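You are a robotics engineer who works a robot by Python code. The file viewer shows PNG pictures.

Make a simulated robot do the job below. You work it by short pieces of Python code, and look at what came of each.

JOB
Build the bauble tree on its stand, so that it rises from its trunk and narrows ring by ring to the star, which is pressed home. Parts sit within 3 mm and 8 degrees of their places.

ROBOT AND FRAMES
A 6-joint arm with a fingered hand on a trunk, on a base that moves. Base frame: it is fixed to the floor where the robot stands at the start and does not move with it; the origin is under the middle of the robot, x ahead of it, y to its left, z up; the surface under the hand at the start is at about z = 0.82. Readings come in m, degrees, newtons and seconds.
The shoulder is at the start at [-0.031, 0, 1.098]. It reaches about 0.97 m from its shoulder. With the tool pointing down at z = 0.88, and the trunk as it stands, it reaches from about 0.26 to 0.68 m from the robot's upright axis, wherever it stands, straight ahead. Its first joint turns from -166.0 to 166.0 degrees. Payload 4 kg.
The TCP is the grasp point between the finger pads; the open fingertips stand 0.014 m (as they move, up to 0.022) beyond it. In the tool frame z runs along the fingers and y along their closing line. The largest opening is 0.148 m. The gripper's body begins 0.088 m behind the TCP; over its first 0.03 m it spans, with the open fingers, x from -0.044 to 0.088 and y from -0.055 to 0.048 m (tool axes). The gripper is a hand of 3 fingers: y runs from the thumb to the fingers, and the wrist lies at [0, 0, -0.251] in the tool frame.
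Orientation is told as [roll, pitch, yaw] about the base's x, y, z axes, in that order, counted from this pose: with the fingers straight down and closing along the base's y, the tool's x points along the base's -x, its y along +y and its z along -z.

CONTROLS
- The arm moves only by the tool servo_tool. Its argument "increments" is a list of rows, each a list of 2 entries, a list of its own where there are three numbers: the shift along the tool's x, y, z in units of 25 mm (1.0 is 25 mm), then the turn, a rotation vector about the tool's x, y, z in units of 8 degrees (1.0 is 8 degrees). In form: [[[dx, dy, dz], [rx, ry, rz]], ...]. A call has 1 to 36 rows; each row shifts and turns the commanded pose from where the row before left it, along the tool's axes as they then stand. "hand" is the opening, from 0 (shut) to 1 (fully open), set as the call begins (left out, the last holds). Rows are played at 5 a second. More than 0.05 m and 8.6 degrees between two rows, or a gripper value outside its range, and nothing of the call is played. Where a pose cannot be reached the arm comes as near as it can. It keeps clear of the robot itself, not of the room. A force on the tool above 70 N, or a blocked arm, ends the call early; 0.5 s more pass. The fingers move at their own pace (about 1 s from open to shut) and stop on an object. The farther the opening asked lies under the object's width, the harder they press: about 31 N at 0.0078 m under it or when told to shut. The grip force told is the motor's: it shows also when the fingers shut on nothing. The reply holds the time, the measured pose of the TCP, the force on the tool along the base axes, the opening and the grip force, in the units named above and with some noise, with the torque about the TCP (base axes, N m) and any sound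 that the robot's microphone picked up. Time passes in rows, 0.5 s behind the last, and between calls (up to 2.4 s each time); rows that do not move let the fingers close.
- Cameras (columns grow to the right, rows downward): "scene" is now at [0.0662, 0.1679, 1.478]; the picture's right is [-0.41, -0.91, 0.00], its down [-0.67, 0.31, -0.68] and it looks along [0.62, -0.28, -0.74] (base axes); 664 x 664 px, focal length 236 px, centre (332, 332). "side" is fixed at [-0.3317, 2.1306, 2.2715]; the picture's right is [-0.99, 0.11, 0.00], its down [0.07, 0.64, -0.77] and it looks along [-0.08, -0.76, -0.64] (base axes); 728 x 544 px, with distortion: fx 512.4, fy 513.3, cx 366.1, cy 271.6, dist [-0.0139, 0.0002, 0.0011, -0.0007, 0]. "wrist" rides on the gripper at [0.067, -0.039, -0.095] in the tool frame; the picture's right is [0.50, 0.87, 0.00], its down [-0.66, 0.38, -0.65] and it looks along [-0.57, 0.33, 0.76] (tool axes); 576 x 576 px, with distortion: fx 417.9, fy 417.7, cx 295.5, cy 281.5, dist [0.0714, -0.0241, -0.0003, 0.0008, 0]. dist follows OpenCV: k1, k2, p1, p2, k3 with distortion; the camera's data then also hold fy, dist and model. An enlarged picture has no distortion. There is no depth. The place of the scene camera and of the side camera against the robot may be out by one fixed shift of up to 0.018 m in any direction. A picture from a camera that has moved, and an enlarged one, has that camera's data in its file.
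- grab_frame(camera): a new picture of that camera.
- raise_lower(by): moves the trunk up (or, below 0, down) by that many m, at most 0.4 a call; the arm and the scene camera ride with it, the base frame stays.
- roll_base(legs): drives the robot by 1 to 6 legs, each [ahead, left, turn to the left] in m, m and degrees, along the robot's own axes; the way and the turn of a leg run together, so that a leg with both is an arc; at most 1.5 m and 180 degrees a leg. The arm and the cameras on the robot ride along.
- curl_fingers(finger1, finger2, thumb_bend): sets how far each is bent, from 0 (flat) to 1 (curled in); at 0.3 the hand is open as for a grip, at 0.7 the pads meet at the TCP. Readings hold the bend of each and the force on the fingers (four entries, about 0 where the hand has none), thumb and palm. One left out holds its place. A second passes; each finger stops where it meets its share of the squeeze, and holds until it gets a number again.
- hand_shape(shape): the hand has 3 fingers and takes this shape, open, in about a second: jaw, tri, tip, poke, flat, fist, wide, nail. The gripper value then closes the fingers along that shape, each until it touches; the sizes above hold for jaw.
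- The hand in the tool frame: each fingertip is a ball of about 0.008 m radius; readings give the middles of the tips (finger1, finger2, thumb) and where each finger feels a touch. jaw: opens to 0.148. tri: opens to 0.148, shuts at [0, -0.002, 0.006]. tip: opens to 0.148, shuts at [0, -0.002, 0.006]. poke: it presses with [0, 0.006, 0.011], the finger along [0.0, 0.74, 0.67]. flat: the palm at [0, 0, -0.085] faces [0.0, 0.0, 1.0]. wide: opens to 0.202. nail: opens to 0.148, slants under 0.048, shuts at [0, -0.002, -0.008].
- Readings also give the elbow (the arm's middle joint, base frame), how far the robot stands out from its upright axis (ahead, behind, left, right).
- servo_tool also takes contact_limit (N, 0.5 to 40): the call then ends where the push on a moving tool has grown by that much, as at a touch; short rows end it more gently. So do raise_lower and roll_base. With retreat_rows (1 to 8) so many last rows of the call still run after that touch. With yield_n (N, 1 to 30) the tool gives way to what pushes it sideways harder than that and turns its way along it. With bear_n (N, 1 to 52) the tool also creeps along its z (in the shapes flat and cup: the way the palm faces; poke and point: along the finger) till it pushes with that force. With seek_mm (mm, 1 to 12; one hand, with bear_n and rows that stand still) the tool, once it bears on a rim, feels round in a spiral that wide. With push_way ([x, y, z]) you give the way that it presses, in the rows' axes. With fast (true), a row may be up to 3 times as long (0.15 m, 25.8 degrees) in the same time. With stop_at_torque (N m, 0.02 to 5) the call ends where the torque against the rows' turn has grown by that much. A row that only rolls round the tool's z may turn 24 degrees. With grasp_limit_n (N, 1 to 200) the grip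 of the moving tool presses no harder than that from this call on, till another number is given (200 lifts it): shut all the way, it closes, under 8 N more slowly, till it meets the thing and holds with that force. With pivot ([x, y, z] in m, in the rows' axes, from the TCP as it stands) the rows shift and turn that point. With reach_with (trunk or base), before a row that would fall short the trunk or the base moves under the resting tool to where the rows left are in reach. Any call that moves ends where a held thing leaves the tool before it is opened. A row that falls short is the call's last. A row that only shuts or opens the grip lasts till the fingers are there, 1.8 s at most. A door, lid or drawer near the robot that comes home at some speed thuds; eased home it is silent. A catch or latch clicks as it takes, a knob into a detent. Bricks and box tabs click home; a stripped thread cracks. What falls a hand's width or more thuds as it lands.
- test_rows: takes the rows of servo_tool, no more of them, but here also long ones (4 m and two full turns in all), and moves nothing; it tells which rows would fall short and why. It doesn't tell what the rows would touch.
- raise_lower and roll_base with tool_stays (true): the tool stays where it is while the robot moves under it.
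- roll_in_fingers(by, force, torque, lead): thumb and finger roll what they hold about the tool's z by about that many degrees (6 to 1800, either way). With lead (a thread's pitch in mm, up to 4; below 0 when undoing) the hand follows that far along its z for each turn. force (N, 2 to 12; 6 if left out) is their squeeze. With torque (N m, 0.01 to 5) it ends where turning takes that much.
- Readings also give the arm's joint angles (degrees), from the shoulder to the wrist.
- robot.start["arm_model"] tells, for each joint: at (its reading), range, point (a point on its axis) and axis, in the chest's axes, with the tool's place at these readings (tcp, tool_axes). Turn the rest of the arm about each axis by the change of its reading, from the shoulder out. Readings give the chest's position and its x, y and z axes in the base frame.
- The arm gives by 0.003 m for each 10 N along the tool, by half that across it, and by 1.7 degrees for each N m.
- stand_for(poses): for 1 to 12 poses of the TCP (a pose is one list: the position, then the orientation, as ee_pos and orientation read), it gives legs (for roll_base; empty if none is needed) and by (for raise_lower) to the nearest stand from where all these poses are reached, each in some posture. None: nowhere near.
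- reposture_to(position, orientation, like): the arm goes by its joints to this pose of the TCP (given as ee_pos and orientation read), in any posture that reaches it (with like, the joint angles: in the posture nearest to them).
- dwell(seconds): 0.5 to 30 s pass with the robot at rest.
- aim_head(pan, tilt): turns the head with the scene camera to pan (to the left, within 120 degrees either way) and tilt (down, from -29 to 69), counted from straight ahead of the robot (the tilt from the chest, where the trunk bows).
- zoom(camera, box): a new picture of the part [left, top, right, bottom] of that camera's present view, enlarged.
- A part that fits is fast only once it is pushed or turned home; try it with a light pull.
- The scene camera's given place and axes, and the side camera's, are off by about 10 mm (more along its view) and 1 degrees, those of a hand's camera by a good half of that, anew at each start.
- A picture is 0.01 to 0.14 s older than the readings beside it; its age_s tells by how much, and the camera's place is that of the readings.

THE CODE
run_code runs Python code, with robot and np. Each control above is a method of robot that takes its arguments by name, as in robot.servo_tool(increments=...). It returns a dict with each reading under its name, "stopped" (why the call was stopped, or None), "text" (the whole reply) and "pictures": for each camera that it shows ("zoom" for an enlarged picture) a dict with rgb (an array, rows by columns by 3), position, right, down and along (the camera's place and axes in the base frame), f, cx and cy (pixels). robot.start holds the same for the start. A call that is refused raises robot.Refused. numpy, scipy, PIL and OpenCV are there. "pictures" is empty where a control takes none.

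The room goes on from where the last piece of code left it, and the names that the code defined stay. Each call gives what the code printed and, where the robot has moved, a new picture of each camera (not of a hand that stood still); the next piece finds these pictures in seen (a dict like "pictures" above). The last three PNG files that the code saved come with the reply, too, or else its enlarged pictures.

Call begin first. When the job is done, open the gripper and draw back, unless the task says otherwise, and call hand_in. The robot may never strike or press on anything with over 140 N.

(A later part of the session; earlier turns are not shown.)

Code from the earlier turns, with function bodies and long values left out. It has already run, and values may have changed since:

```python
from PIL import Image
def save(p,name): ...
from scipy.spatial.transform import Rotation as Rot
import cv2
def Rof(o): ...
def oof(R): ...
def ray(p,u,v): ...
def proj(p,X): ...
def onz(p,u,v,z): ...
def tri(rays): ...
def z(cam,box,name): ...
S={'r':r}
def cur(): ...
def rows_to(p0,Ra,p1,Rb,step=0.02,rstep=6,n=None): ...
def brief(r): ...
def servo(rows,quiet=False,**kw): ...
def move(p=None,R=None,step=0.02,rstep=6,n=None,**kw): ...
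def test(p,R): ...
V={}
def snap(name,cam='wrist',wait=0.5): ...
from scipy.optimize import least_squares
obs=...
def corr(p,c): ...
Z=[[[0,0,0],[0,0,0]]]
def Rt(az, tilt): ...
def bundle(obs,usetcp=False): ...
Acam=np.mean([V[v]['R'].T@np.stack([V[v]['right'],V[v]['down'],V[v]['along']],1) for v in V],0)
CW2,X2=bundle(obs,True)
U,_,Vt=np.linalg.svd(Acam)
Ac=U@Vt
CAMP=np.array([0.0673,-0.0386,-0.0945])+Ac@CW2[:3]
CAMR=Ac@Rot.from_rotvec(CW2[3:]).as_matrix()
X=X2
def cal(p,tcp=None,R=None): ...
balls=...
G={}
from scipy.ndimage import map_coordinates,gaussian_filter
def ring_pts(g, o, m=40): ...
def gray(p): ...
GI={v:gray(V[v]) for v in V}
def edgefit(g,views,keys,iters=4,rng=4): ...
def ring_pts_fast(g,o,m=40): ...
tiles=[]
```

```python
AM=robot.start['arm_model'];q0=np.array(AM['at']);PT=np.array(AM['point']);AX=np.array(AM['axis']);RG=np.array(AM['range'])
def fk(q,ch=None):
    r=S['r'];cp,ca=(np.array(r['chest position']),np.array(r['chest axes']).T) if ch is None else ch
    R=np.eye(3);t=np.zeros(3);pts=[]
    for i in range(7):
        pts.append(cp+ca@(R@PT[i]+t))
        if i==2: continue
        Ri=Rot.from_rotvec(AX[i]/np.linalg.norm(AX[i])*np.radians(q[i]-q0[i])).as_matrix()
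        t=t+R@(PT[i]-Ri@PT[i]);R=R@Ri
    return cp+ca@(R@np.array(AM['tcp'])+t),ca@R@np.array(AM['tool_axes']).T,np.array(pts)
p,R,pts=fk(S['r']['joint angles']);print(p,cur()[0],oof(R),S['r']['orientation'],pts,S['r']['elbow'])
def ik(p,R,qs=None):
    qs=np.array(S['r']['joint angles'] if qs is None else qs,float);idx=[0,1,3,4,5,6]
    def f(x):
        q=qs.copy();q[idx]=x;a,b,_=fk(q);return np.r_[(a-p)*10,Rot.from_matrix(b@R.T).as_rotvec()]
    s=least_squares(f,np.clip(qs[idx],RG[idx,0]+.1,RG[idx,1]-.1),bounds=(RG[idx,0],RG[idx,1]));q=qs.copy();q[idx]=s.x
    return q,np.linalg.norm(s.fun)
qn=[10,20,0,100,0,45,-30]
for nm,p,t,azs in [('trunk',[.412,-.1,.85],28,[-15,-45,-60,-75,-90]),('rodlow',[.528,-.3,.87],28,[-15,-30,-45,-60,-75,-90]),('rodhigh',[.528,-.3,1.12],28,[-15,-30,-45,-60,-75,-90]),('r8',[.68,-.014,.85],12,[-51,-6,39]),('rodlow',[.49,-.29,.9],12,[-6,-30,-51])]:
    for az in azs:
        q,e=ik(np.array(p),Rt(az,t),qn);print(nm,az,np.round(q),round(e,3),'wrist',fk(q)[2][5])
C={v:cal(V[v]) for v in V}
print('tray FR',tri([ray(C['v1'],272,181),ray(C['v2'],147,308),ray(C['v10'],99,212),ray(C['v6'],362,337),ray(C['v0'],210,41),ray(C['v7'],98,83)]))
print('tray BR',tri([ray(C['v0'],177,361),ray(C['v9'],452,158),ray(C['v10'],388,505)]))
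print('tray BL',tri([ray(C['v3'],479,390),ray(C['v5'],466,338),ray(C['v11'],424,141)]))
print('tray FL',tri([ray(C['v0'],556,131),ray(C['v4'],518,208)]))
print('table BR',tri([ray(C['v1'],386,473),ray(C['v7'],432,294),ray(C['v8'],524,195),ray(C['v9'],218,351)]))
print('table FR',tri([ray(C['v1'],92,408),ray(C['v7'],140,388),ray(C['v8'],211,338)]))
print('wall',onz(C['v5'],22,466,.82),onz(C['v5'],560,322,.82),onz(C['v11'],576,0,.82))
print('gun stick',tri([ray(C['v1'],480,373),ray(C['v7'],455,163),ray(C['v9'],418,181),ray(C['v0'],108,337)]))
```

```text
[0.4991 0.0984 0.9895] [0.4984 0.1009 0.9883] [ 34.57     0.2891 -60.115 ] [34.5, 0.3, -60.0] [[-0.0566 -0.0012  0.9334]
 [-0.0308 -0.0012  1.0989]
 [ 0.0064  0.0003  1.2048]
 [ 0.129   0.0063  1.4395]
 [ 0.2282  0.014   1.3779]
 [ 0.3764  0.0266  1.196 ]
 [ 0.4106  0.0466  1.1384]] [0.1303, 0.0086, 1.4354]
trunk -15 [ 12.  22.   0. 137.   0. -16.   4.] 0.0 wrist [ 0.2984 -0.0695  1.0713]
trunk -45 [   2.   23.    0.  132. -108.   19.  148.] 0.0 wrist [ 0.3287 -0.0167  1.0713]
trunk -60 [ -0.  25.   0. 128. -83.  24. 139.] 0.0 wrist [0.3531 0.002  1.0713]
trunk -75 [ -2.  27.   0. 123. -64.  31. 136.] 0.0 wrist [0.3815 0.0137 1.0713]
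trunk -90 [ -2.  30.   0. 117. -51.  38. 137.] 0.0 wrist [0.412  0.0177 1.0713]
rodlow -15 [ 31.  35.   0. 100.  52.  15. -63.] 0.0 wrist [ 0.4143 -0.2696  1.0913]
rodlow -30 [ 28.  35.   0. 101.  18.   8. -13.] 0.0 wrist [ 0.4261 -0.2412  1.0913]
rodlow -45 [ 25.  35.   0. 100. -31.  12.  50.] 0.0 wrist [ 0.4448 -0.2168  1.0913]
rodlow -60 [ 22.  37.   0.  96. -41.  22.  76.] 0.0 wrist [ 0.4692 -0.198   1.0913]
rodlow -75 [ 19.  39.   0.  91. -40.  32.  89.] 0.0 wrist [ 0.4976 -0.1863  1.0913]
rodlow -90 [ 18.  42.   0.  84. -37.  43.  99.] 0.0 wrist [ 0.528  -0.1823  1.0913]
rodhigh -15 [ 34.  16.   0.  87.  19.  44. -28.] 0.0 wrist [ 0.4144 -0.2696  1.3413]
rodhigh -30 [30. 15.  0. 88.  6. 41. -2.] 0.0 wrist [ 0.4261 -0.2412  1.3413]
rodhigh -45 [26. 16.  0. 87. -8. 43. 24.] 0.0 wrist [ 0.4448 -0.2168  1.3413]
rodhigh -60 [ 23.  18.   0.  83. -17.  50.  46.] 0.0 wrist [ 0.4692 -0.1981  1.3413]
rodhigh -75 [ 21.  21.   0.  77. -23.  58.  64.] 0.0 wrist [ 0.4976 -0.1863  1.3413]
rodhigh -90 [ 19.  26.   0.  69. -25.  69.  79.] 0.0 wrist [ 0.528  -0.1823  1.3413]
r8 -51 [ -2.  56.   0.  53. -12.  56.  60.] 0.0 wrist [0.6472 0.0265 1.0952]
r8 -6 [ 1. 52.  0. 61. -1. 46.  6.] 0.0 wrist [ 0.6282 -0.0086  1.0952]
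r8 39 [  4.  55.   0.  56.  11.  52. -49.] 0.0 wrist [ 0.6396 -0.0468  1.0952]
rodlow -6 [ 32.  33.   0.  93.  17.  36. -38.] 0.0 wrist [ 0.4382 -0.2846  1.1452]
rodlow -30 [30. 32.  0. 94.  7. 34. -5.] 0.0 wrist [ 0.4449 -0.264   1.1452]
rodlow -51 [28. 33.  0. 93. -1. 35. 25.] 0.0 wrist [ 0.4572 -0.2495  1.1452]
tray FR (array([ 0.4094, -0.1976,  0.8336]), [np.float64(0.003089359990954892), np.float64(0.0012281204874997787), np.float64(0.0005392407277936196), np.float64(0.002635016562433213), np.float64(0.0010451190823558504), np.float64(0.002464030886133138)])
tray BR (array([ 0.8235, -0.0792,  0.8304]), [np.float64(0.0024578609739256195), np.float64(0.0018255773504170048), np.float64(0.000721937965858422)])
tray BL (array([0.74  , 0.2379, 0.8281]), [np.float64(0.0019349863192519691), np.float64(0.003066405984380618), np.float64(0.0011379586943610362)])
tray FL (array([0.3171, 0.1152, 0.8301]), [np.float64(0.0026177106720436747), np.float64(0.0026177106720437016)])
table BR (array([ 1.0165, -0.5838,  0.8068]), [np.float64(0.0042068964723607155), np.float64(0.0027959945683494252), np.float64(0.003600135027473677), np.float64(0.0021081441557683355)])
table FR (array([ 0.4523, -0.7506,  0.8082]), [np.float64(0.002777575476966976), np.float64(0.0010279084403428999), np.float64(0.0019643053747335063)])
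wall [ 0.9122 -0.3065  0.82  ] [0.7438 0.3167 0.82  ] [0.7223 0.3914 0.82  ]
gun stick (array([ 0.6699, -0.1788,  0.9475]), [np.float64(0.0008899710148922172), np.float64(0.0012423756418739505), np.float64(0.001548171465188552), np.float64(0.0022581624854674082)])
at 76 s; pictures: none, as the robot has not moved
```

```python
def goto(p,R,step=0.02,rstep=6,tol=0.0005,**kw):
    r=move(p,R,step=step,rstep=rstep,quiet=True,**kw)
    for i in range(3):
        if r['stopped']: break
        a,b=cur()
        if np.linalg.norm(a-p)<tol and Rot.from_matrix(b.T@R).magnitude()<np.radians(0.25): break
        r=servo(rows_to(a,b,np.array(p,float),R,n=1)+Z,quiet=True,**kw)
    brief(r);return r
def curl(**kw):
    r=robot.curl_fingers(**kw);S['r']=r;print('bend',r['bend'],'tips',r['fingertips'],'ff',r['finger forces'],'gf',r['gripper_force'],'F',r['force'],r['stopped']);return r
def tipsw():
    p,R=cur();return p+np.array(S['r']['fingertips'])@R.T
def zw(box,name,cam='wrist'):
    p=dict(robot.zoom(camera=cam,box=[int(b) for b in box])['pictures']['zoom']);p['tcp'],p['R']=cur();V[name]=p;save(p,name+'.png');return p
def zat(Xw,half,name,cam='wrist'):
    if cam=='wrist': q=cal(V['v0'],*cur())
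    else: q=robot.grab_frame(camera=cam)['pictures'][cam]
    u,v=proj(q,Xw)[0];W,H={'wrist':(576,576),'scene':(664,664),'side':(728,544)}[cam]
    u=np.clip(u,half,W-half);v=np.clip(v,half,H-half)
    return zw([u-half,v-half,u+half,v+half],name,cam)
move([0.45,0.02,1.02],Rt(-10,10),quiet=True)
Rg=Rt(-70,28);Aw=np.array([0.412,-0.111,0.8505]);At=np.array([0,0.0108,0.006])
move([0.42,-0.08,0.99],Rg,quiet=True)
curl(finger1=0.53,finger2=0.53,thumb_bend=0.645)
goto(Aw+[0,0,0.05]-Rg@At,Rg)
print(S['r']['joint angles'],tipsw())
snap('t1'); zat(X['trunk'],90,'t1z'); zat(X['trunk']+[0,0,.03],45,'t1s','scene')
```

```text
bend [0.49, 0.49, 0.65] tips [[0.0397, 0.0229, 0.008], [-0.0409, 0.023, 0.0081], [-0.0004, -0.0196, 0.0068]] ff [0.0, 0.0, 0.0, 0.0, 0.0, 0.0] gf 0.1 F [0.7, -0.8, 0.1] None
t 84.7 pos [0.4079, -0.0995, 0.9014] ori [27.9, 0.1, -159.7] F [0.3, 0.0, -0.9] T [0.0, 0.01, 0.02] open 0.0371 gf 0.1 stop None
   >> joints allow a turn about the tool's z of: [40.0, -290.0]
[-1.5, 18.6, 0.0, 125.4, -59.2, 31.3, 123.8] [[ 0.4474 -0.1073  0.9062]
 [ 0.3831 -0.1307  0.9055]
 [ 0.4037 -0.0861  0.8865]]
at 85 s; pictures: scene, wrist, side, t1.png, t1z.png, t1s.png
```

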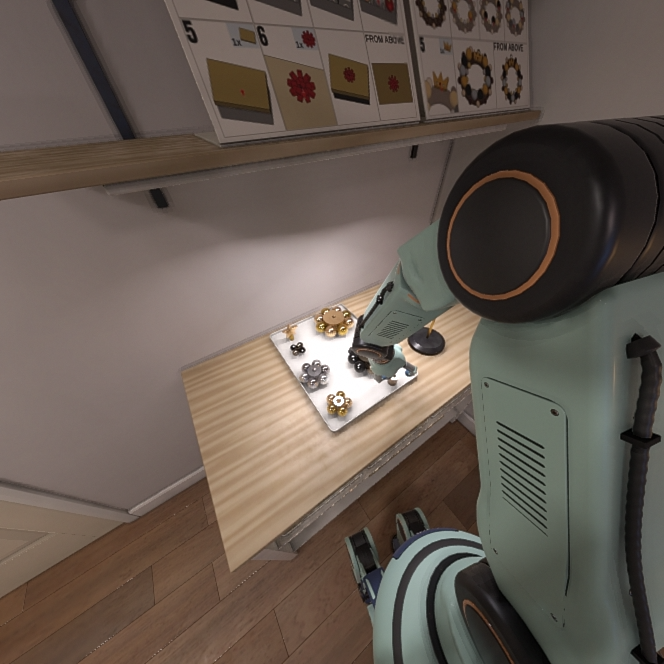

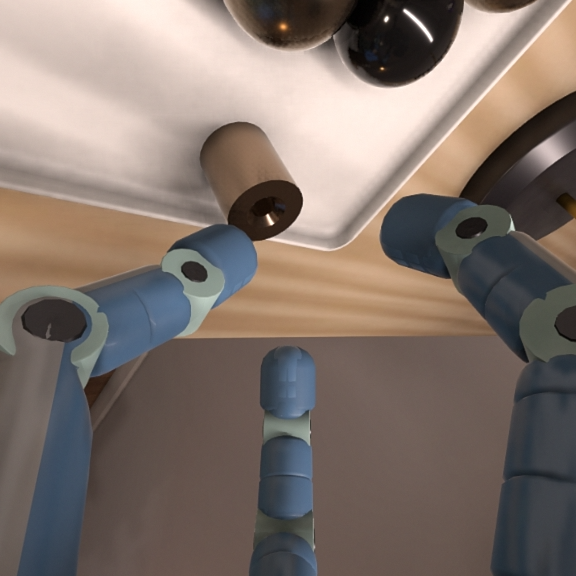

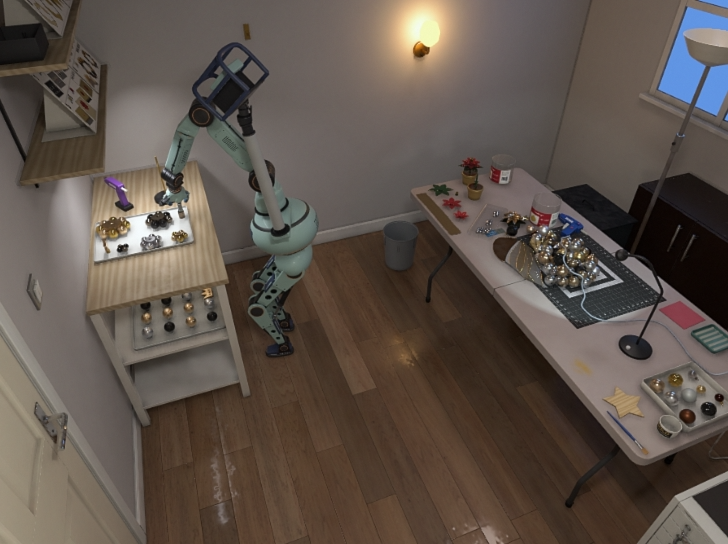

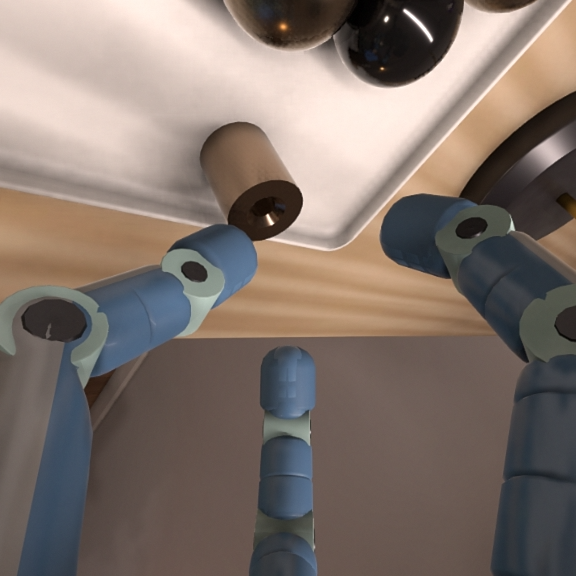

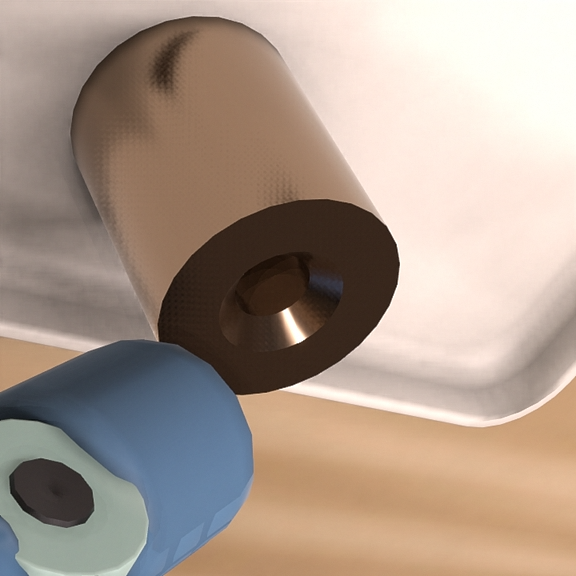

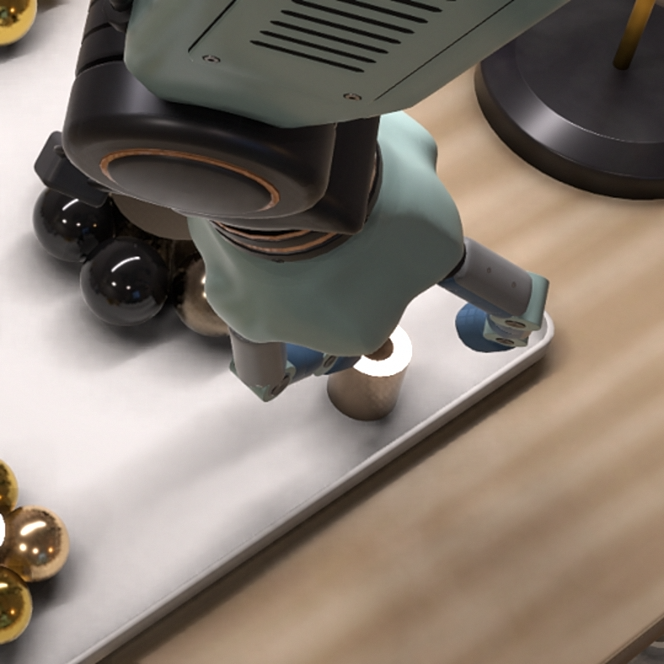

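```python
def circ(c,r,m=60,axis=None):
    t=np.linspace(0,2*np.pi,m,endpoint=False)
    if axis is None: return np.array(c)+r*np.stack([np.cos(t),np.sin(t),0*t],1)
    a=np.array(axis,float);a/=np.linalg.norm(a);e1=np.cross(a,[1,0,0.]);e1/=np.linalg.norm(e1);e2=np.cross(a,e1)
    return np.array(c)+r*(np.outer(np.cos(t),e1)+np.outer(np.sin(t),e2))
def overlay(name,sets,out='ov.png',k=2,crop=None):
    q=cal(V[name]);im=cv2.resize(V[name]['rgb'].astype(np.uint8),None,fx=k,fy=k,interpolation=cv2.INTER_CUBIC)
    cols=[(0,255,0),(255,0,0),(0,200,255),(255,255,0),(255,0,255)]
    for i,Pp in enumerate(sets):
        for p in proj(q,Pp):
            if np.all(np.abs(p)<5000): cv2.circle(im,tuple(np.round((p+.5)*k-.5).astype(int)),1,cols[i%5],-1)
    if crop: im=im[crop[1]*k:crop[3]*k,crop[0]*k:crop[2]*k]
    Image.fromarray(im).save(out)
def tipcircs(name,r=0.008):
    o=cal(V[name])['position'];return np.concatenate([circ(t,r,axis=t-o) for t in tipsw()])
q=cal(V['t1z']);c=onz(q,280,302,0.8587);print(c,[round(np.linalg.norm(onz(q,*p,0.8587)-c),4) for p in [(399,265),(320,199),(159,330),(255,393),(220,228)]],[round(np.linalg.norm(onz(q,*p,0.8587)-c),4) for p in [(343,285),(219,320),(290,252),(265,352)]])
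print([round(np.linalg.norm(onz(q,*p,0.8235)[:2]-c[:2]),4) for p in [(71,130),(100,65),(190,16),(265,38)]])
overlay('t1',[circ(X['trunk'],.015),circ([*X['trunk'][:2],.8235],.015),tipcircs('t1')],k=3,crop=(130,100,500,430))
```

```text
[ 0.4101 -0.1116  0.8587] [np.float64(0.0152), np.float64(0.0148), np.float64(0.0147), np.float64(0.015), np.float64(0.015)] [np.float64(0.008), np.float64(0.0075), np.float64(0.0075), np.float64(0.008)]
[np.float64(0.0149), np.float64(0.0147), np.float64(0.0151), np.float64(0.0151)]
at 85 s; pictures: ov.png
```

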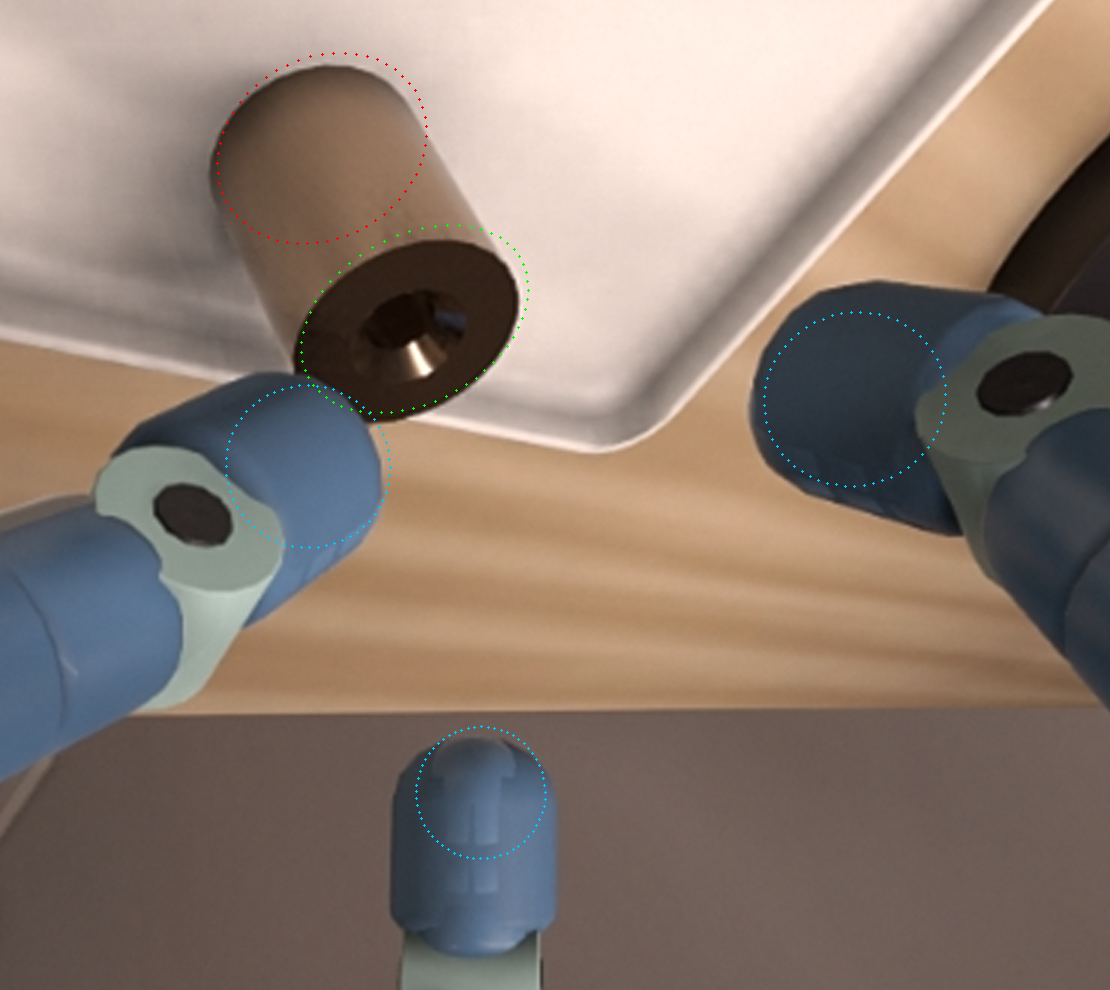

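```python
Aw=np.array([0.4103,-0.1115,0.8505])
goto(Aw+[0,0,0.025]-Rg@At,Rg,step=0.008)
r=move(Aw-Rg@At,Rg,step=0.004,contact_limit=3)
print(tipsw(),r['finger forces'],r['fingertips'])
snap('t2'); overlay('t2',[circ([*Aw[:2],.8587],.015),circ([*Aw[:2],.8235],.015),tipcircs('t2')],k=2,crop=(100,100,500,450))
```

```text
t 88.2 pos [0.4054, -0.1016, 0.8756] ori [28.1, -0.1, -159.9] F [0.7, 0.2, 0.7] T [0.01, -0.03, 0.01] open 0.0371 gf 0.1 stop None
   >> joints allow a turn about the tool's z of: [40.0, -300.0]
t 90.1 pos [0.4067, -0.0978, 0.8518] ori [28.2, -0.1, -160.2] F [0.2, -0.4, 0.2] T [-0.01, -0.02, 0.01] open 0.0371 gf 0.0 stop None
   >> joints allow a turn about the tool's z of: [30.0, -310.0]
[[ 0.4462 -0.1059  0.8566]
 [ 0.3816 -0.1288  0.8561]
 [ 0.4026 -0.0845  0.8369]] [0.0, 0.1, 0.0, 0.0, 0.1, 0.0] [[0.0344, 0.0208, 0.0056], [-0.0341, 0.0202, 0.006], [0.0007, -0.0193, 0.0066]]
at 91 s; pictures: scene, wrist, side, t2.png, ov.png
```

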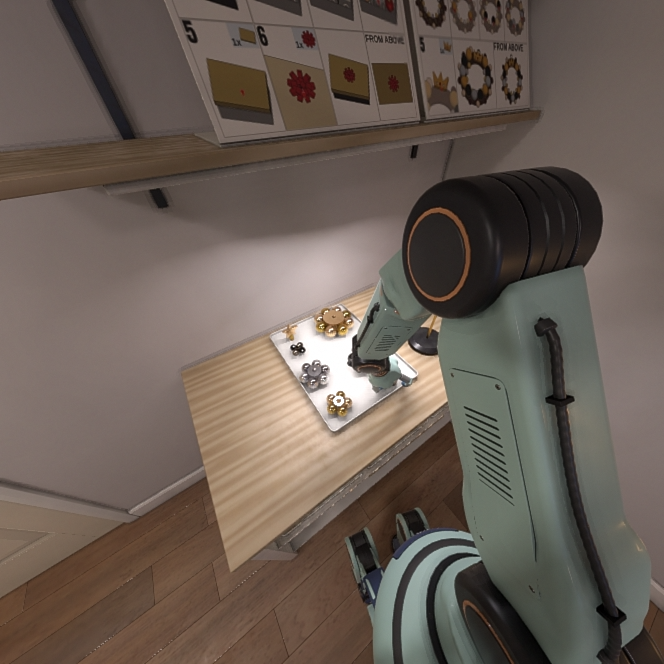

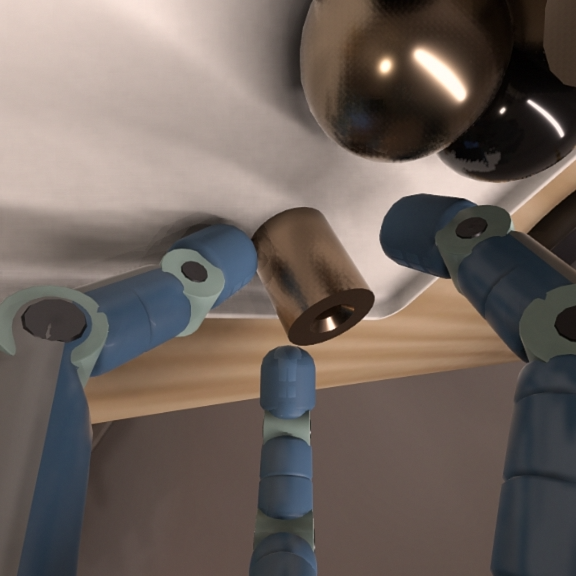

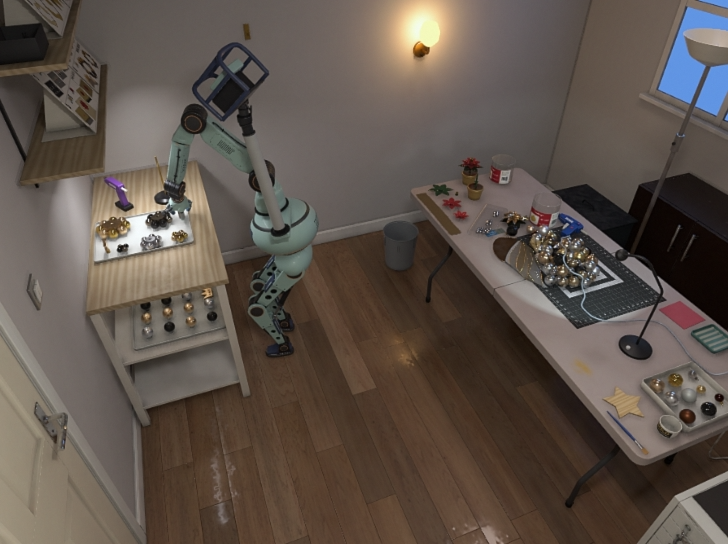

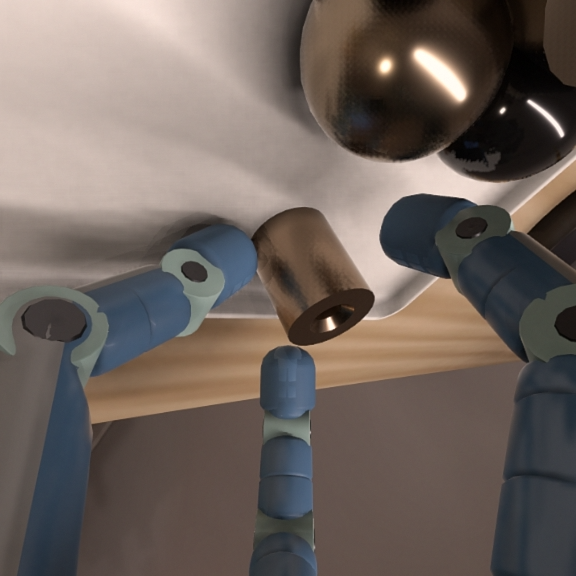

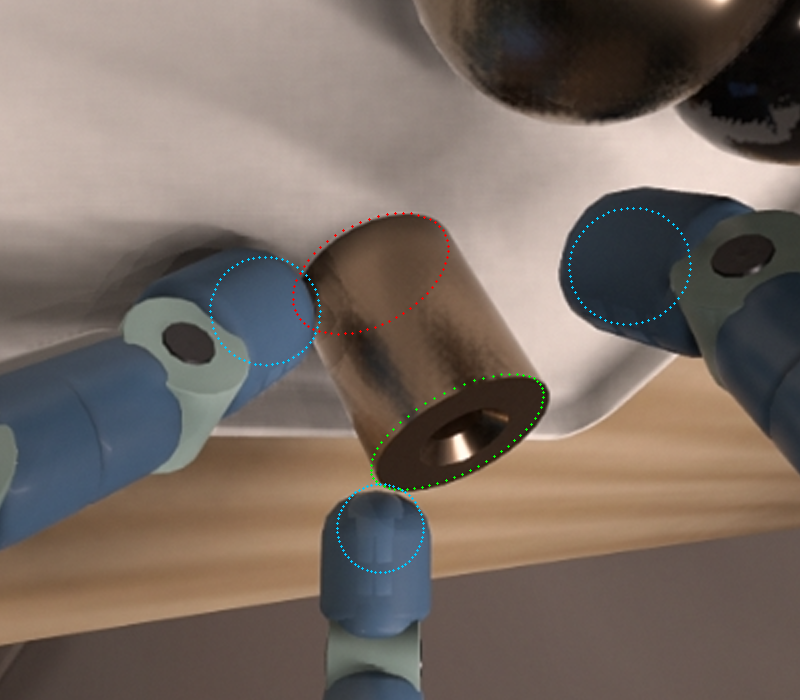

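```python
def nudge(d,n=1,pad=1,**kw):
    p,R=cur(); r=servo([[list(map(float,R.T@np.array(d,float)/n/0.025)),[0,0,0]]]*n+Z*pad,**kw); return r
tgt=Aw-Rg@At;print(tgt)
servo(Z*2)
nudge([0,-0.001,-0.001])
nudge([0,-0.0005,0])
servo(Z*2,grasp_limit_n=8)
print(tipsw())
```

```text
[ 0.4061 -0.0999  0.8507]
t 91.1 pos [0.4068, -0.0978, 0.8515] ori [28.2, -0.1, -160.2] F [0.3, 0.1, 0.5] T [-0.03, -0.01, 0.01] open 0.0371 gf 0.1 stop None
   >> mean force: [0.23, 0.36, -0.34]
   >> joints allow a turn about the tool's z of: [30.0, -310.0]
t 91.6 pos [0.4061, -0.0994, 0.8499] ori [28.2, -0.1, -160.3] F [-0.2, 0.8, 0.3] T [0.0, 0.04, 0.03] open 0.0371 gf 0.2 stop None
   >> joints allow a turn about the tool's z of: [30.0, -310.0]
t 92.3 pos [0.4072, -0.1006, 0.8498] ori [28.2, -0.1, -160.3] F [0.4, -0.1, 0.8] T [-0.01, 0.0, -0.05] open 0.0371 gf 0.0 stop None
   >> joints allow a turn about the tool's z of: [30.0, -310.0]
t 92.8 pos [0.4072, -0.1006, 0.8499] ori [28.2, -0.1, -160.2] F [0.0, -0.7, 0.3] T [0.0, 0.01, -0.03] open 0.0371 gf 0.0 stop None
   >> mean force: [0.04, -0.38, -0.34]
   >> joints allow a turn about the tool's z of: [30.0, -310.0]
[[ 0.4467 -0.1087  0.8547]
 [ 0.3821 -0.1316  0.8542]
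 [ 0.4031 -0.0873  0.835 ]]
at 93 s; pictures: scene, wrist, side
```

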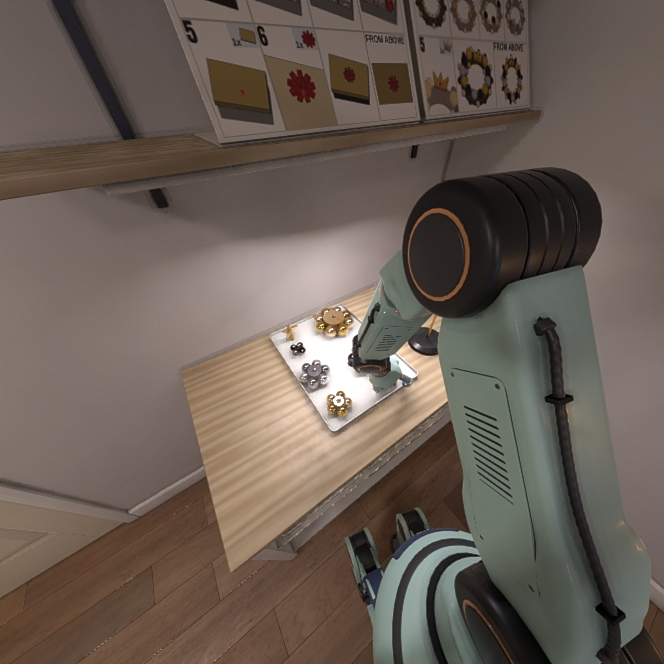

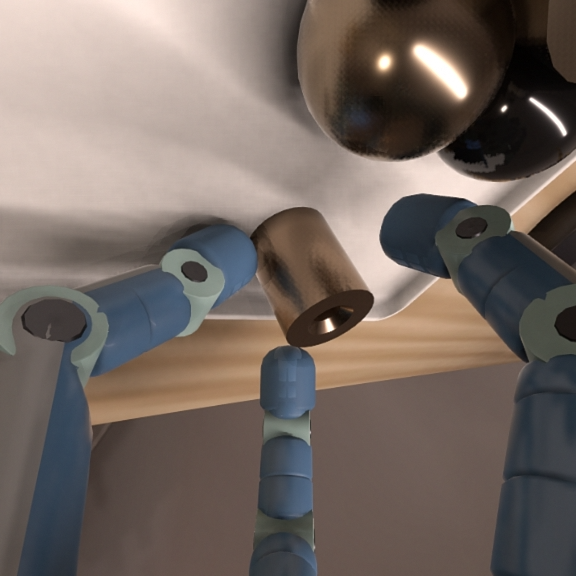

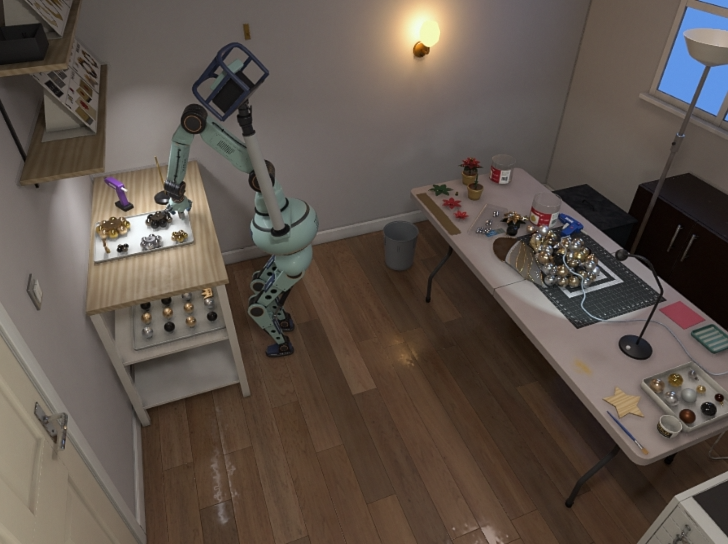

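```python
r=curl(finger1=0.59,finger2=0.59)
r=curl(finger1=0.68,finger2=0.68)
print(r['text'])
snap('t3'); print(S['r']['finger forces'],S['r']['fingertips']);overlay('t3',[circ([*Aw[:2],.8587],.015),circ([*Aw[:2],.8235],.015),tipcircs('t3')],k=2,crop=(100,100,500,450))
```

```text
bend [0.57, 0.57, 0.64] tips [[0.0268, 0.0155, 0.0065], [-0.0265, 0.0149, 0.0072], [0.0007, -0.0193, 0.0066]] ff [0.0, 0.0, 0.0, 0.0, 0.0, 0.0] gf 0.0 F [0.1, -0.5, -0.2] None
bend [0.61, 0.61, 0.64] tips [[0.0202, 0.0123, 0.0097], [-0.0196, 0.0111, 0.0095], [0.0007, -0.0193, 0.0066]] ff [1.1, 1.2, 0.0, 0.0, 0.2, 0.0] gf 1.5 F [-1.5, -0.4, 0.4] None
time_s: 95.0
ee_pos: [0.4072, -0.1007, 0.85]
orientation: [28.2, -0.2, -160.3]
force: [-1.5, -0.4, 0.4]
mean force: [0.1, 0.05, 0.3]
ft_torque: [0.0, 0.02, 0.03]
opening: 0.0218
gripper_force: 1.5
shape: fingers
bend: [0.61, 0.61, 0.64]
finger forces: [1.1, 1.2, 0.0, 0.0, 0.2, 0.0]
fingertips: [[0.0202, 0.0123, 0.0097], [-0.0196, 0.0111, 0.0095], [0.0007, -0.0193, 0.0066]]
touch: [[0.0143, 0.0088, 0.008], [-0.0137, 0.0092, 0.008], -]
joint angles: [-1.7, 26.0, 0.0, 125.4, -70.6, 28.7, 137.8]
elbow: [0.2127, 0.0066, 1.3858]
trunk travel left (down, up): [-0.25, 0.067]
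robot x, y, heading: [-0.0009, -0.0027, 0.1]
stands out: [0.465, 0.293, 0.355, 0.26]
chest position: [-0.0604, -0.0012, 1.1035]
chest axes: [[0.988, 0.0, -0.1541], [0.0, 1.0, 0.0], [0.1541, 0.0, 0.988]]
head pan, tilt: [-17.9, 45.0]
[1.5, 1.8, 0.0, 0.1, 0.2, 0.1] [[0.0204, 0.0116, 0.0091], [-0.0196, 0.0111, 0.0095], [0.0007, -0.0193, 0.0066]]
at 95 s; pictures: scene, wrist, side, t3.png, ov.png
```

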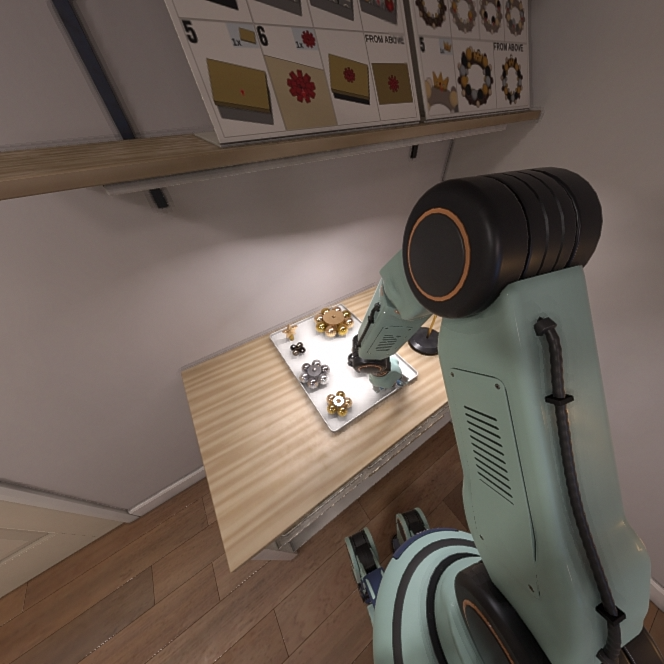

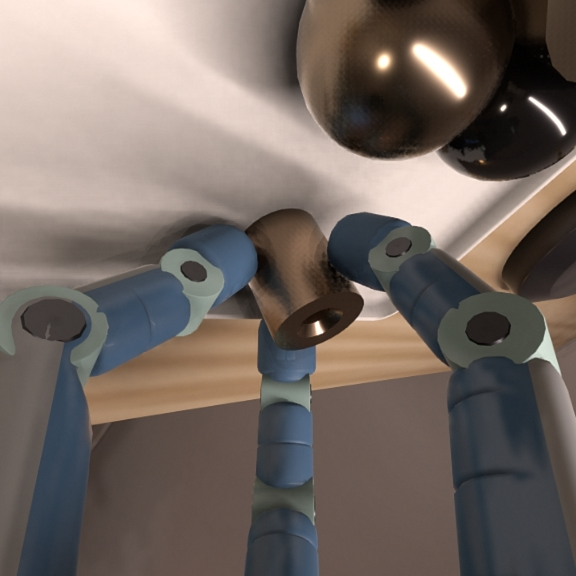

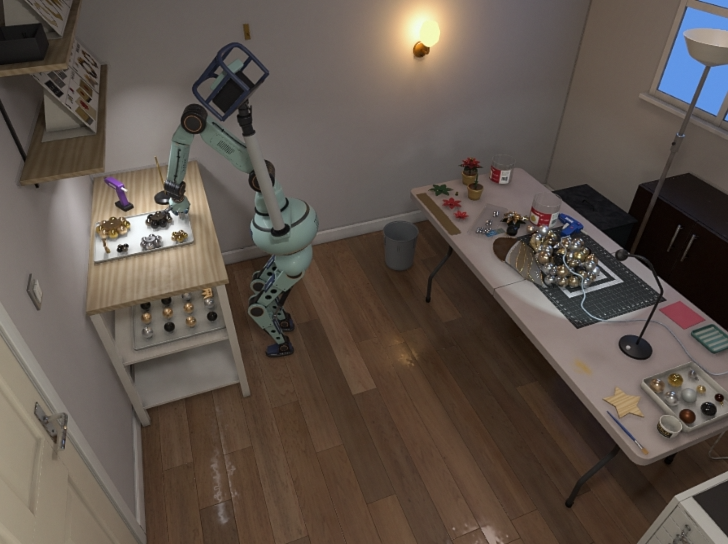

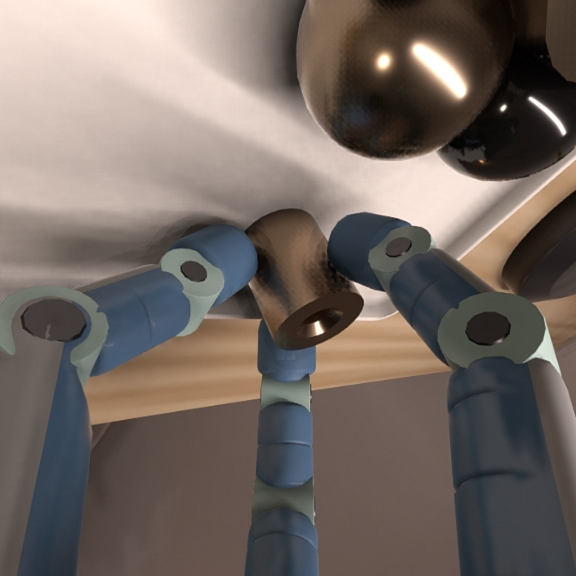

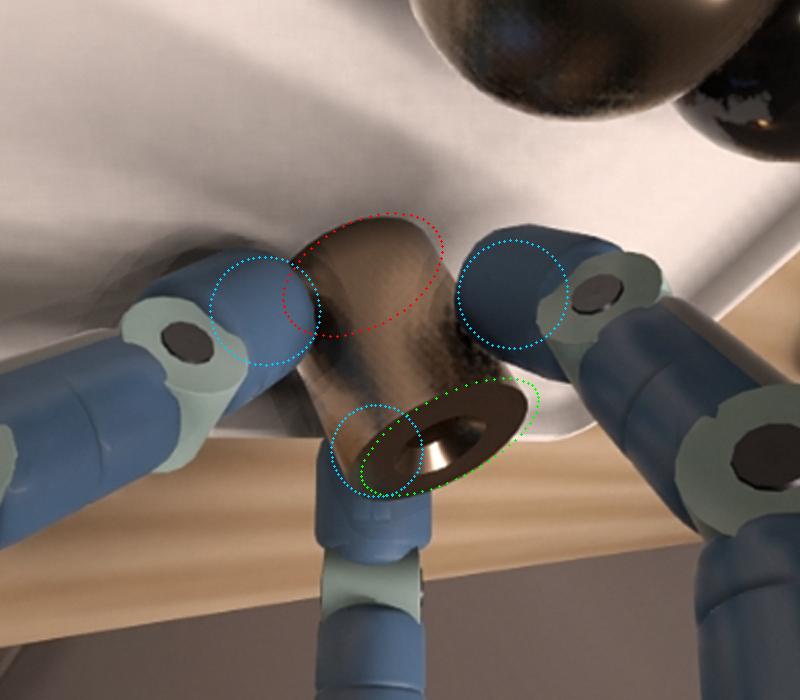

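```python
servo(Z,grasp_limit_n=14,quiet=True)
r=curl(finger1=0.68,finger2=0.68)
S['r']=robot.dwell(seconds=1);print(S['r']['mean force'],S['r']['finger forces'])
nudge([0,0,0.02],n=4)
S['r']=robot.dwell(seconds=2);print(S['r']['mean force'],S['r']['finger forces'],S['r']['fingertips'],S['r'].get('touch'))
snap('t4');zw([220,190,400,370],'t4z')
```

```text
bend [0.62, 0.62, 0.63] tips [[0.0186, 0.0103, 0.0087], [-0.019, 0.0092, 0.0094], [0.0, -0.0208, 0.0061]] ff [5.0, 4.7, 0.1, 0.1, 1.1, 0.1] gf 5.6 F [1.0, -0.8, 1.1] None
[0.17, -1.02, 1.73] [5.1, 4.7, 0.1, 0.1, 1.1, 0.0]
t 98.7 pos [0.4063, -0.1006, 0.8688] ori [28.2, 0.0, -160.2] F [-0.5, 0.5, 0.0] T [0.02, 0.03, 0.02] open 0.02 gf 5.3 stop None
   >> touch: [[0.0134, 0.0069, 0.0081], [-0.0127, 0.0069, 0.0077], [-0.0001, -0.0144, 0.0088]]
   >> joints allow a turn about the tool's z of: [40.0, -300.0]
[0.18, -0.21, -0.08] [4.7, 4.5, 0.1, 0.0, 1.2, 0.1] [[0.0188, 0.009, 0.0088], [-0.019, 0.0092, 0.0094], [0.0, -0.0208, 0.0061]] [[0.0139, 0.0074, 0.0086], [-0.0124, 0.007, 0.0079], [-0.0004, -0.0142, 0.0087]]
at 101 s; pictures: scene, wrist, side, t4.png, t4z.png
```

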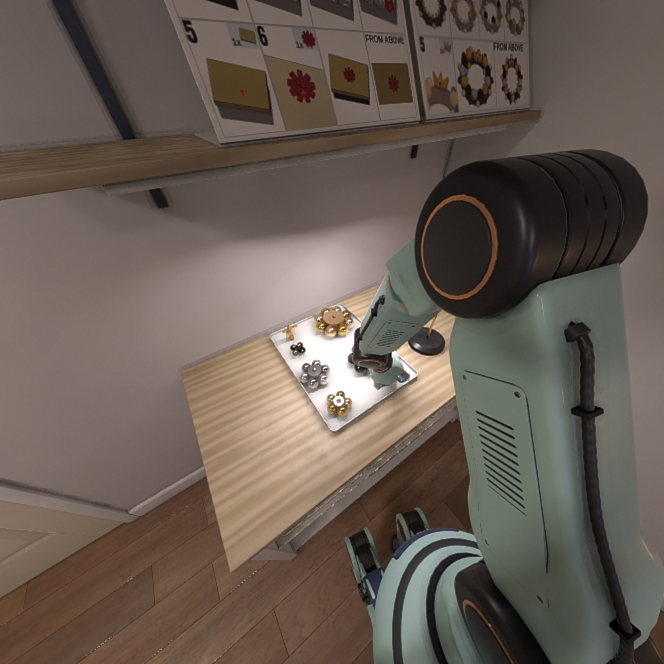

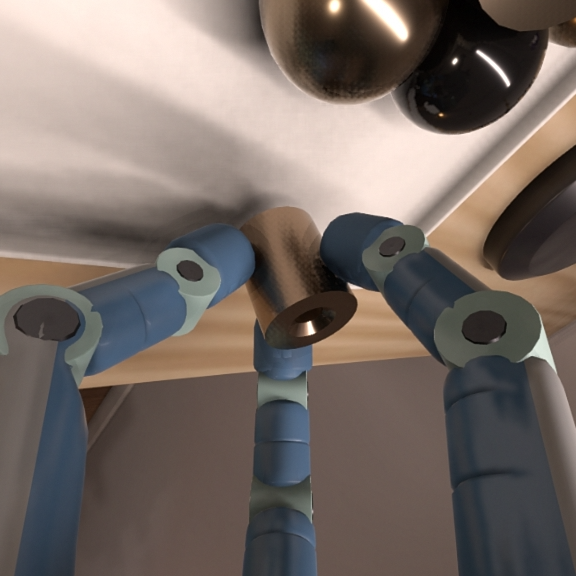

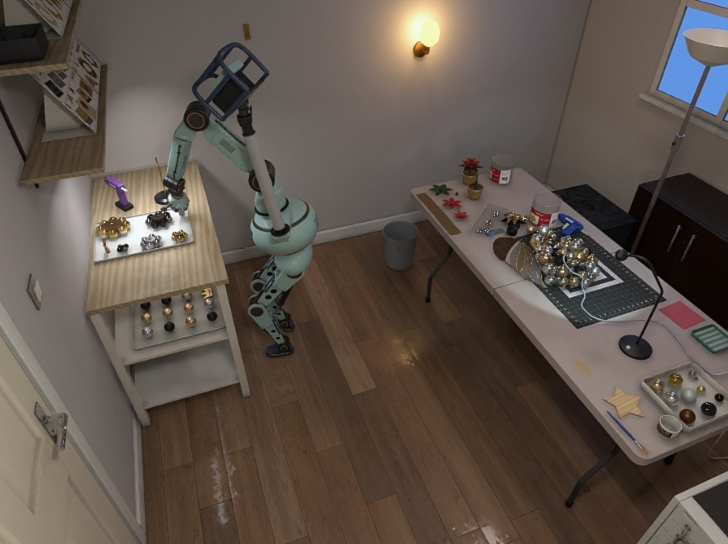

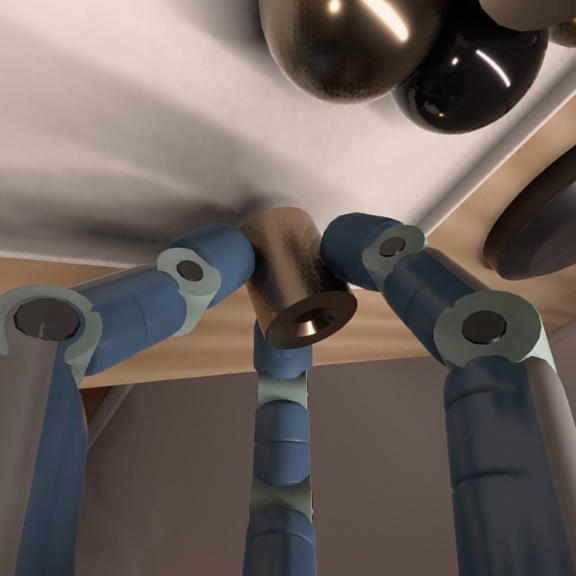

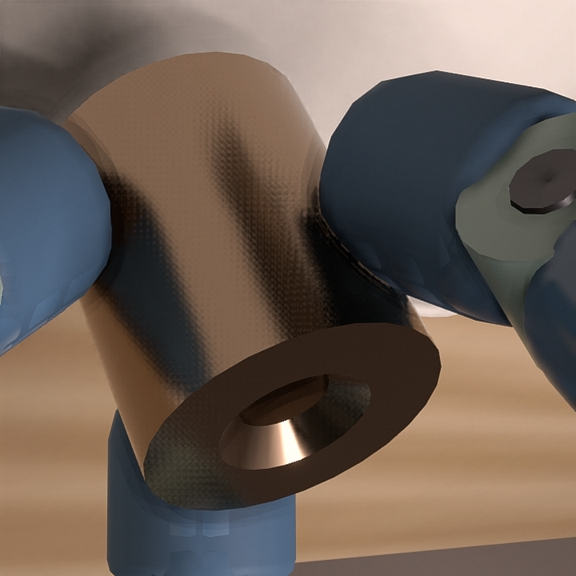

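```python
def curve_dist(uv,pts,closed=True):
    a=uv if closed else uv[:-1]; b=np.roll(uv,-1,0) if closed else uv[1:]; out=[]
    for p in np.array(pts,float):
        d=b-a;t=np.clip(((p-a)*d).sum(1)/(d*d).sum(1),0,1);e=p-(a+t[:,None]*d);L=np.linalg.norm(e,axis=1);i=L.argmin()
        out.append(L[i]*np.sign(d[i,0]*e[i,1]-d[i,1]*e[i,0]))
    return out
def fitcyl(name,top,bot,c0,r=0.015,h=0.035,extra=None):
    q=cal(V[name])
    def ax(x): a=np.array([x[3],x[4],1.]);return a/np.linalg.norm(a)
    def res(x):
        a=ax(x);o=curve_dist(proj(q,circ(x[:3],r,120,a)),top)
        if bot: o+=curve_dist(proj(q,circ(x[:3]-a*h,r,120,a)),bot)
        if extra: o+=curve_dist(proj(q,circ(x[:3],extra[0],120,a)),extra[1])
        return o
    s=least_squares(res,np.r_[c0,0,0],x_scale=[.001]*3+[.02]*2);a=ax(s.x);p,R=V[name]['tcp'],V[name]['R']
    print('top',s.x[:3],'axis',a,'lean',np.degrees(np.arccos(a[2])),'rms',np.sqrt(np.mean(s.fun**2)),'sd',np.sqrt(np.diag(np.linalg.inv(s.jac.T@s.jac))))
    ct,at=R.T@(s.x[:3]-p),R.T@a;print('tool top',ct,'axis',at,'tilt',np.degrees(np.arctan2(at[1],-at[2])))
    overlay(name,[circ(s.x[:3],r,120,a),circ(s.x[:3]-a*h,r,120,a)],k=1)
    return ct,at
ct,at=fitcyl('t4z',[(144,468),(152,497),(180,507),(225,510),(296,494),(350,468),(410,419),(440,368),(430,340),(375,323),(300,338),(230,372),(170,420)],[(65,122),(100,92),(160,61),(218,52),(270,64),(290,80)],[0.41,-0.11,0.877])
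```

```text
top [ 0.4069 -0.1072  0.8772] axis [-0.0332  0.0309  0.999 ] lean 2.6003664221943716 rms 1.252160541947919 sd [0.0001 0.0001 0.0001 0.0024 0.0025]
tool top [-0.0017  0.0097 -0.0047] axis [-0.0209  0.4366 -0.8994] tilt 25.890978126335288
at 101 s; pictures: ov.png
```

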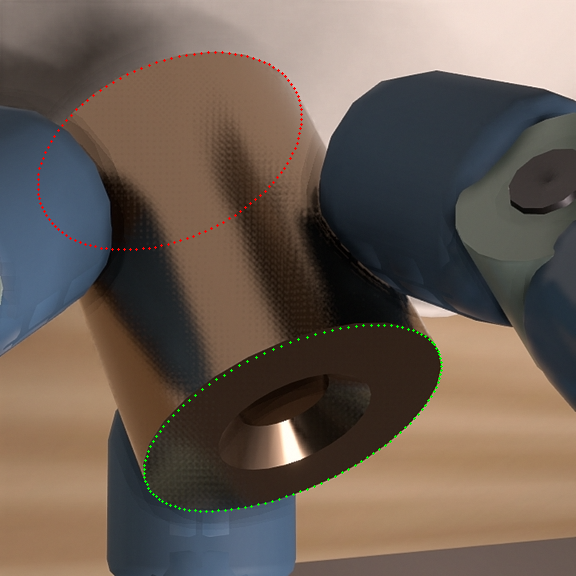

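```python
r=nudge([0,0,-0.016],n=4)
r=nudge([0,0,-0.004],n=4,contact_limit=1.5)
S['r']=robot.dwell(seconds=0.5);print(S['r']['mean force'])
curl(finger1=0.6,finger2=0.6)
curl(finger1=0.54,finger2=0.54,thumb_bend=0.615)
snap('t5');zw([220,190,400,370],'t5z')
```

```text
t 102.5 pos [0.4052, -0.1005, 0.8529] ori [28.2, 0.0, -160.3] F [0.1, -0.2, 0.3] T [-0.03, 0.0, -0.02] open 0.02 gf 5.9 stop None
   >> touch: [[0.0141, 0.0071, 0.008], [-0.0137, 0.0067, 0.0073], [-0.0003, -0.0142, 0.0089]]
   >> joints allow a turn about the tool's z of: [30.0, -310.0]
t 104.0 pos [0.4052, -0.1, 0.852] ori [28.1, 0.0, -160.2] F [-0.4, -0.2, 0.0] T [0.03, 0.0, 0.06] open 0.02 gf 5.1 stop stopped in row 5: the force on the tool changed by as much as was asked; the commanded pose now lies on the row's line, as far along as the tool got
   >> touch: [[0.0141, 0.0072, 0.008], [-0.0132, 0.0061, 0.0087], [0.0005, -0.0135, 0.009]]
   >> joints allow a turn about the tool's z of: [30.0, -310.0]
   >> stopped in row 5: the force on the tool changed by as much as was asked; the commanded pose now lies on the row's line, as far along as the tool got
[0.04, 0.06, 0.61]
bend [0.6, 0.6, 0.64] tips [[0.0221, 0.0121, 0.0066], [-0.0232, 0.0116, 0.0079], [0.0004, -0.0184, 0.0061]] ff [0.1, 0.0, 0.0, 0.1, 0.0, 0.0] gf 0.0 F [0.7, -0.2, -0.9] None
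bend [0.54, 0.54, 0.61] tips [[0.0312, 0.0199, 0.0061], [-0.032, 0.0179, 0.0061], [-0.0002, -0.0247, 0.0061]] ff [0.0, 0.0, 0.0, 0.0, 0.0, 0.0] gf 0.0 F [-0.6, -0.4, -0.5] None
at 107 s; pictures: scene, wrist, side, t5.png, t5z.png
```

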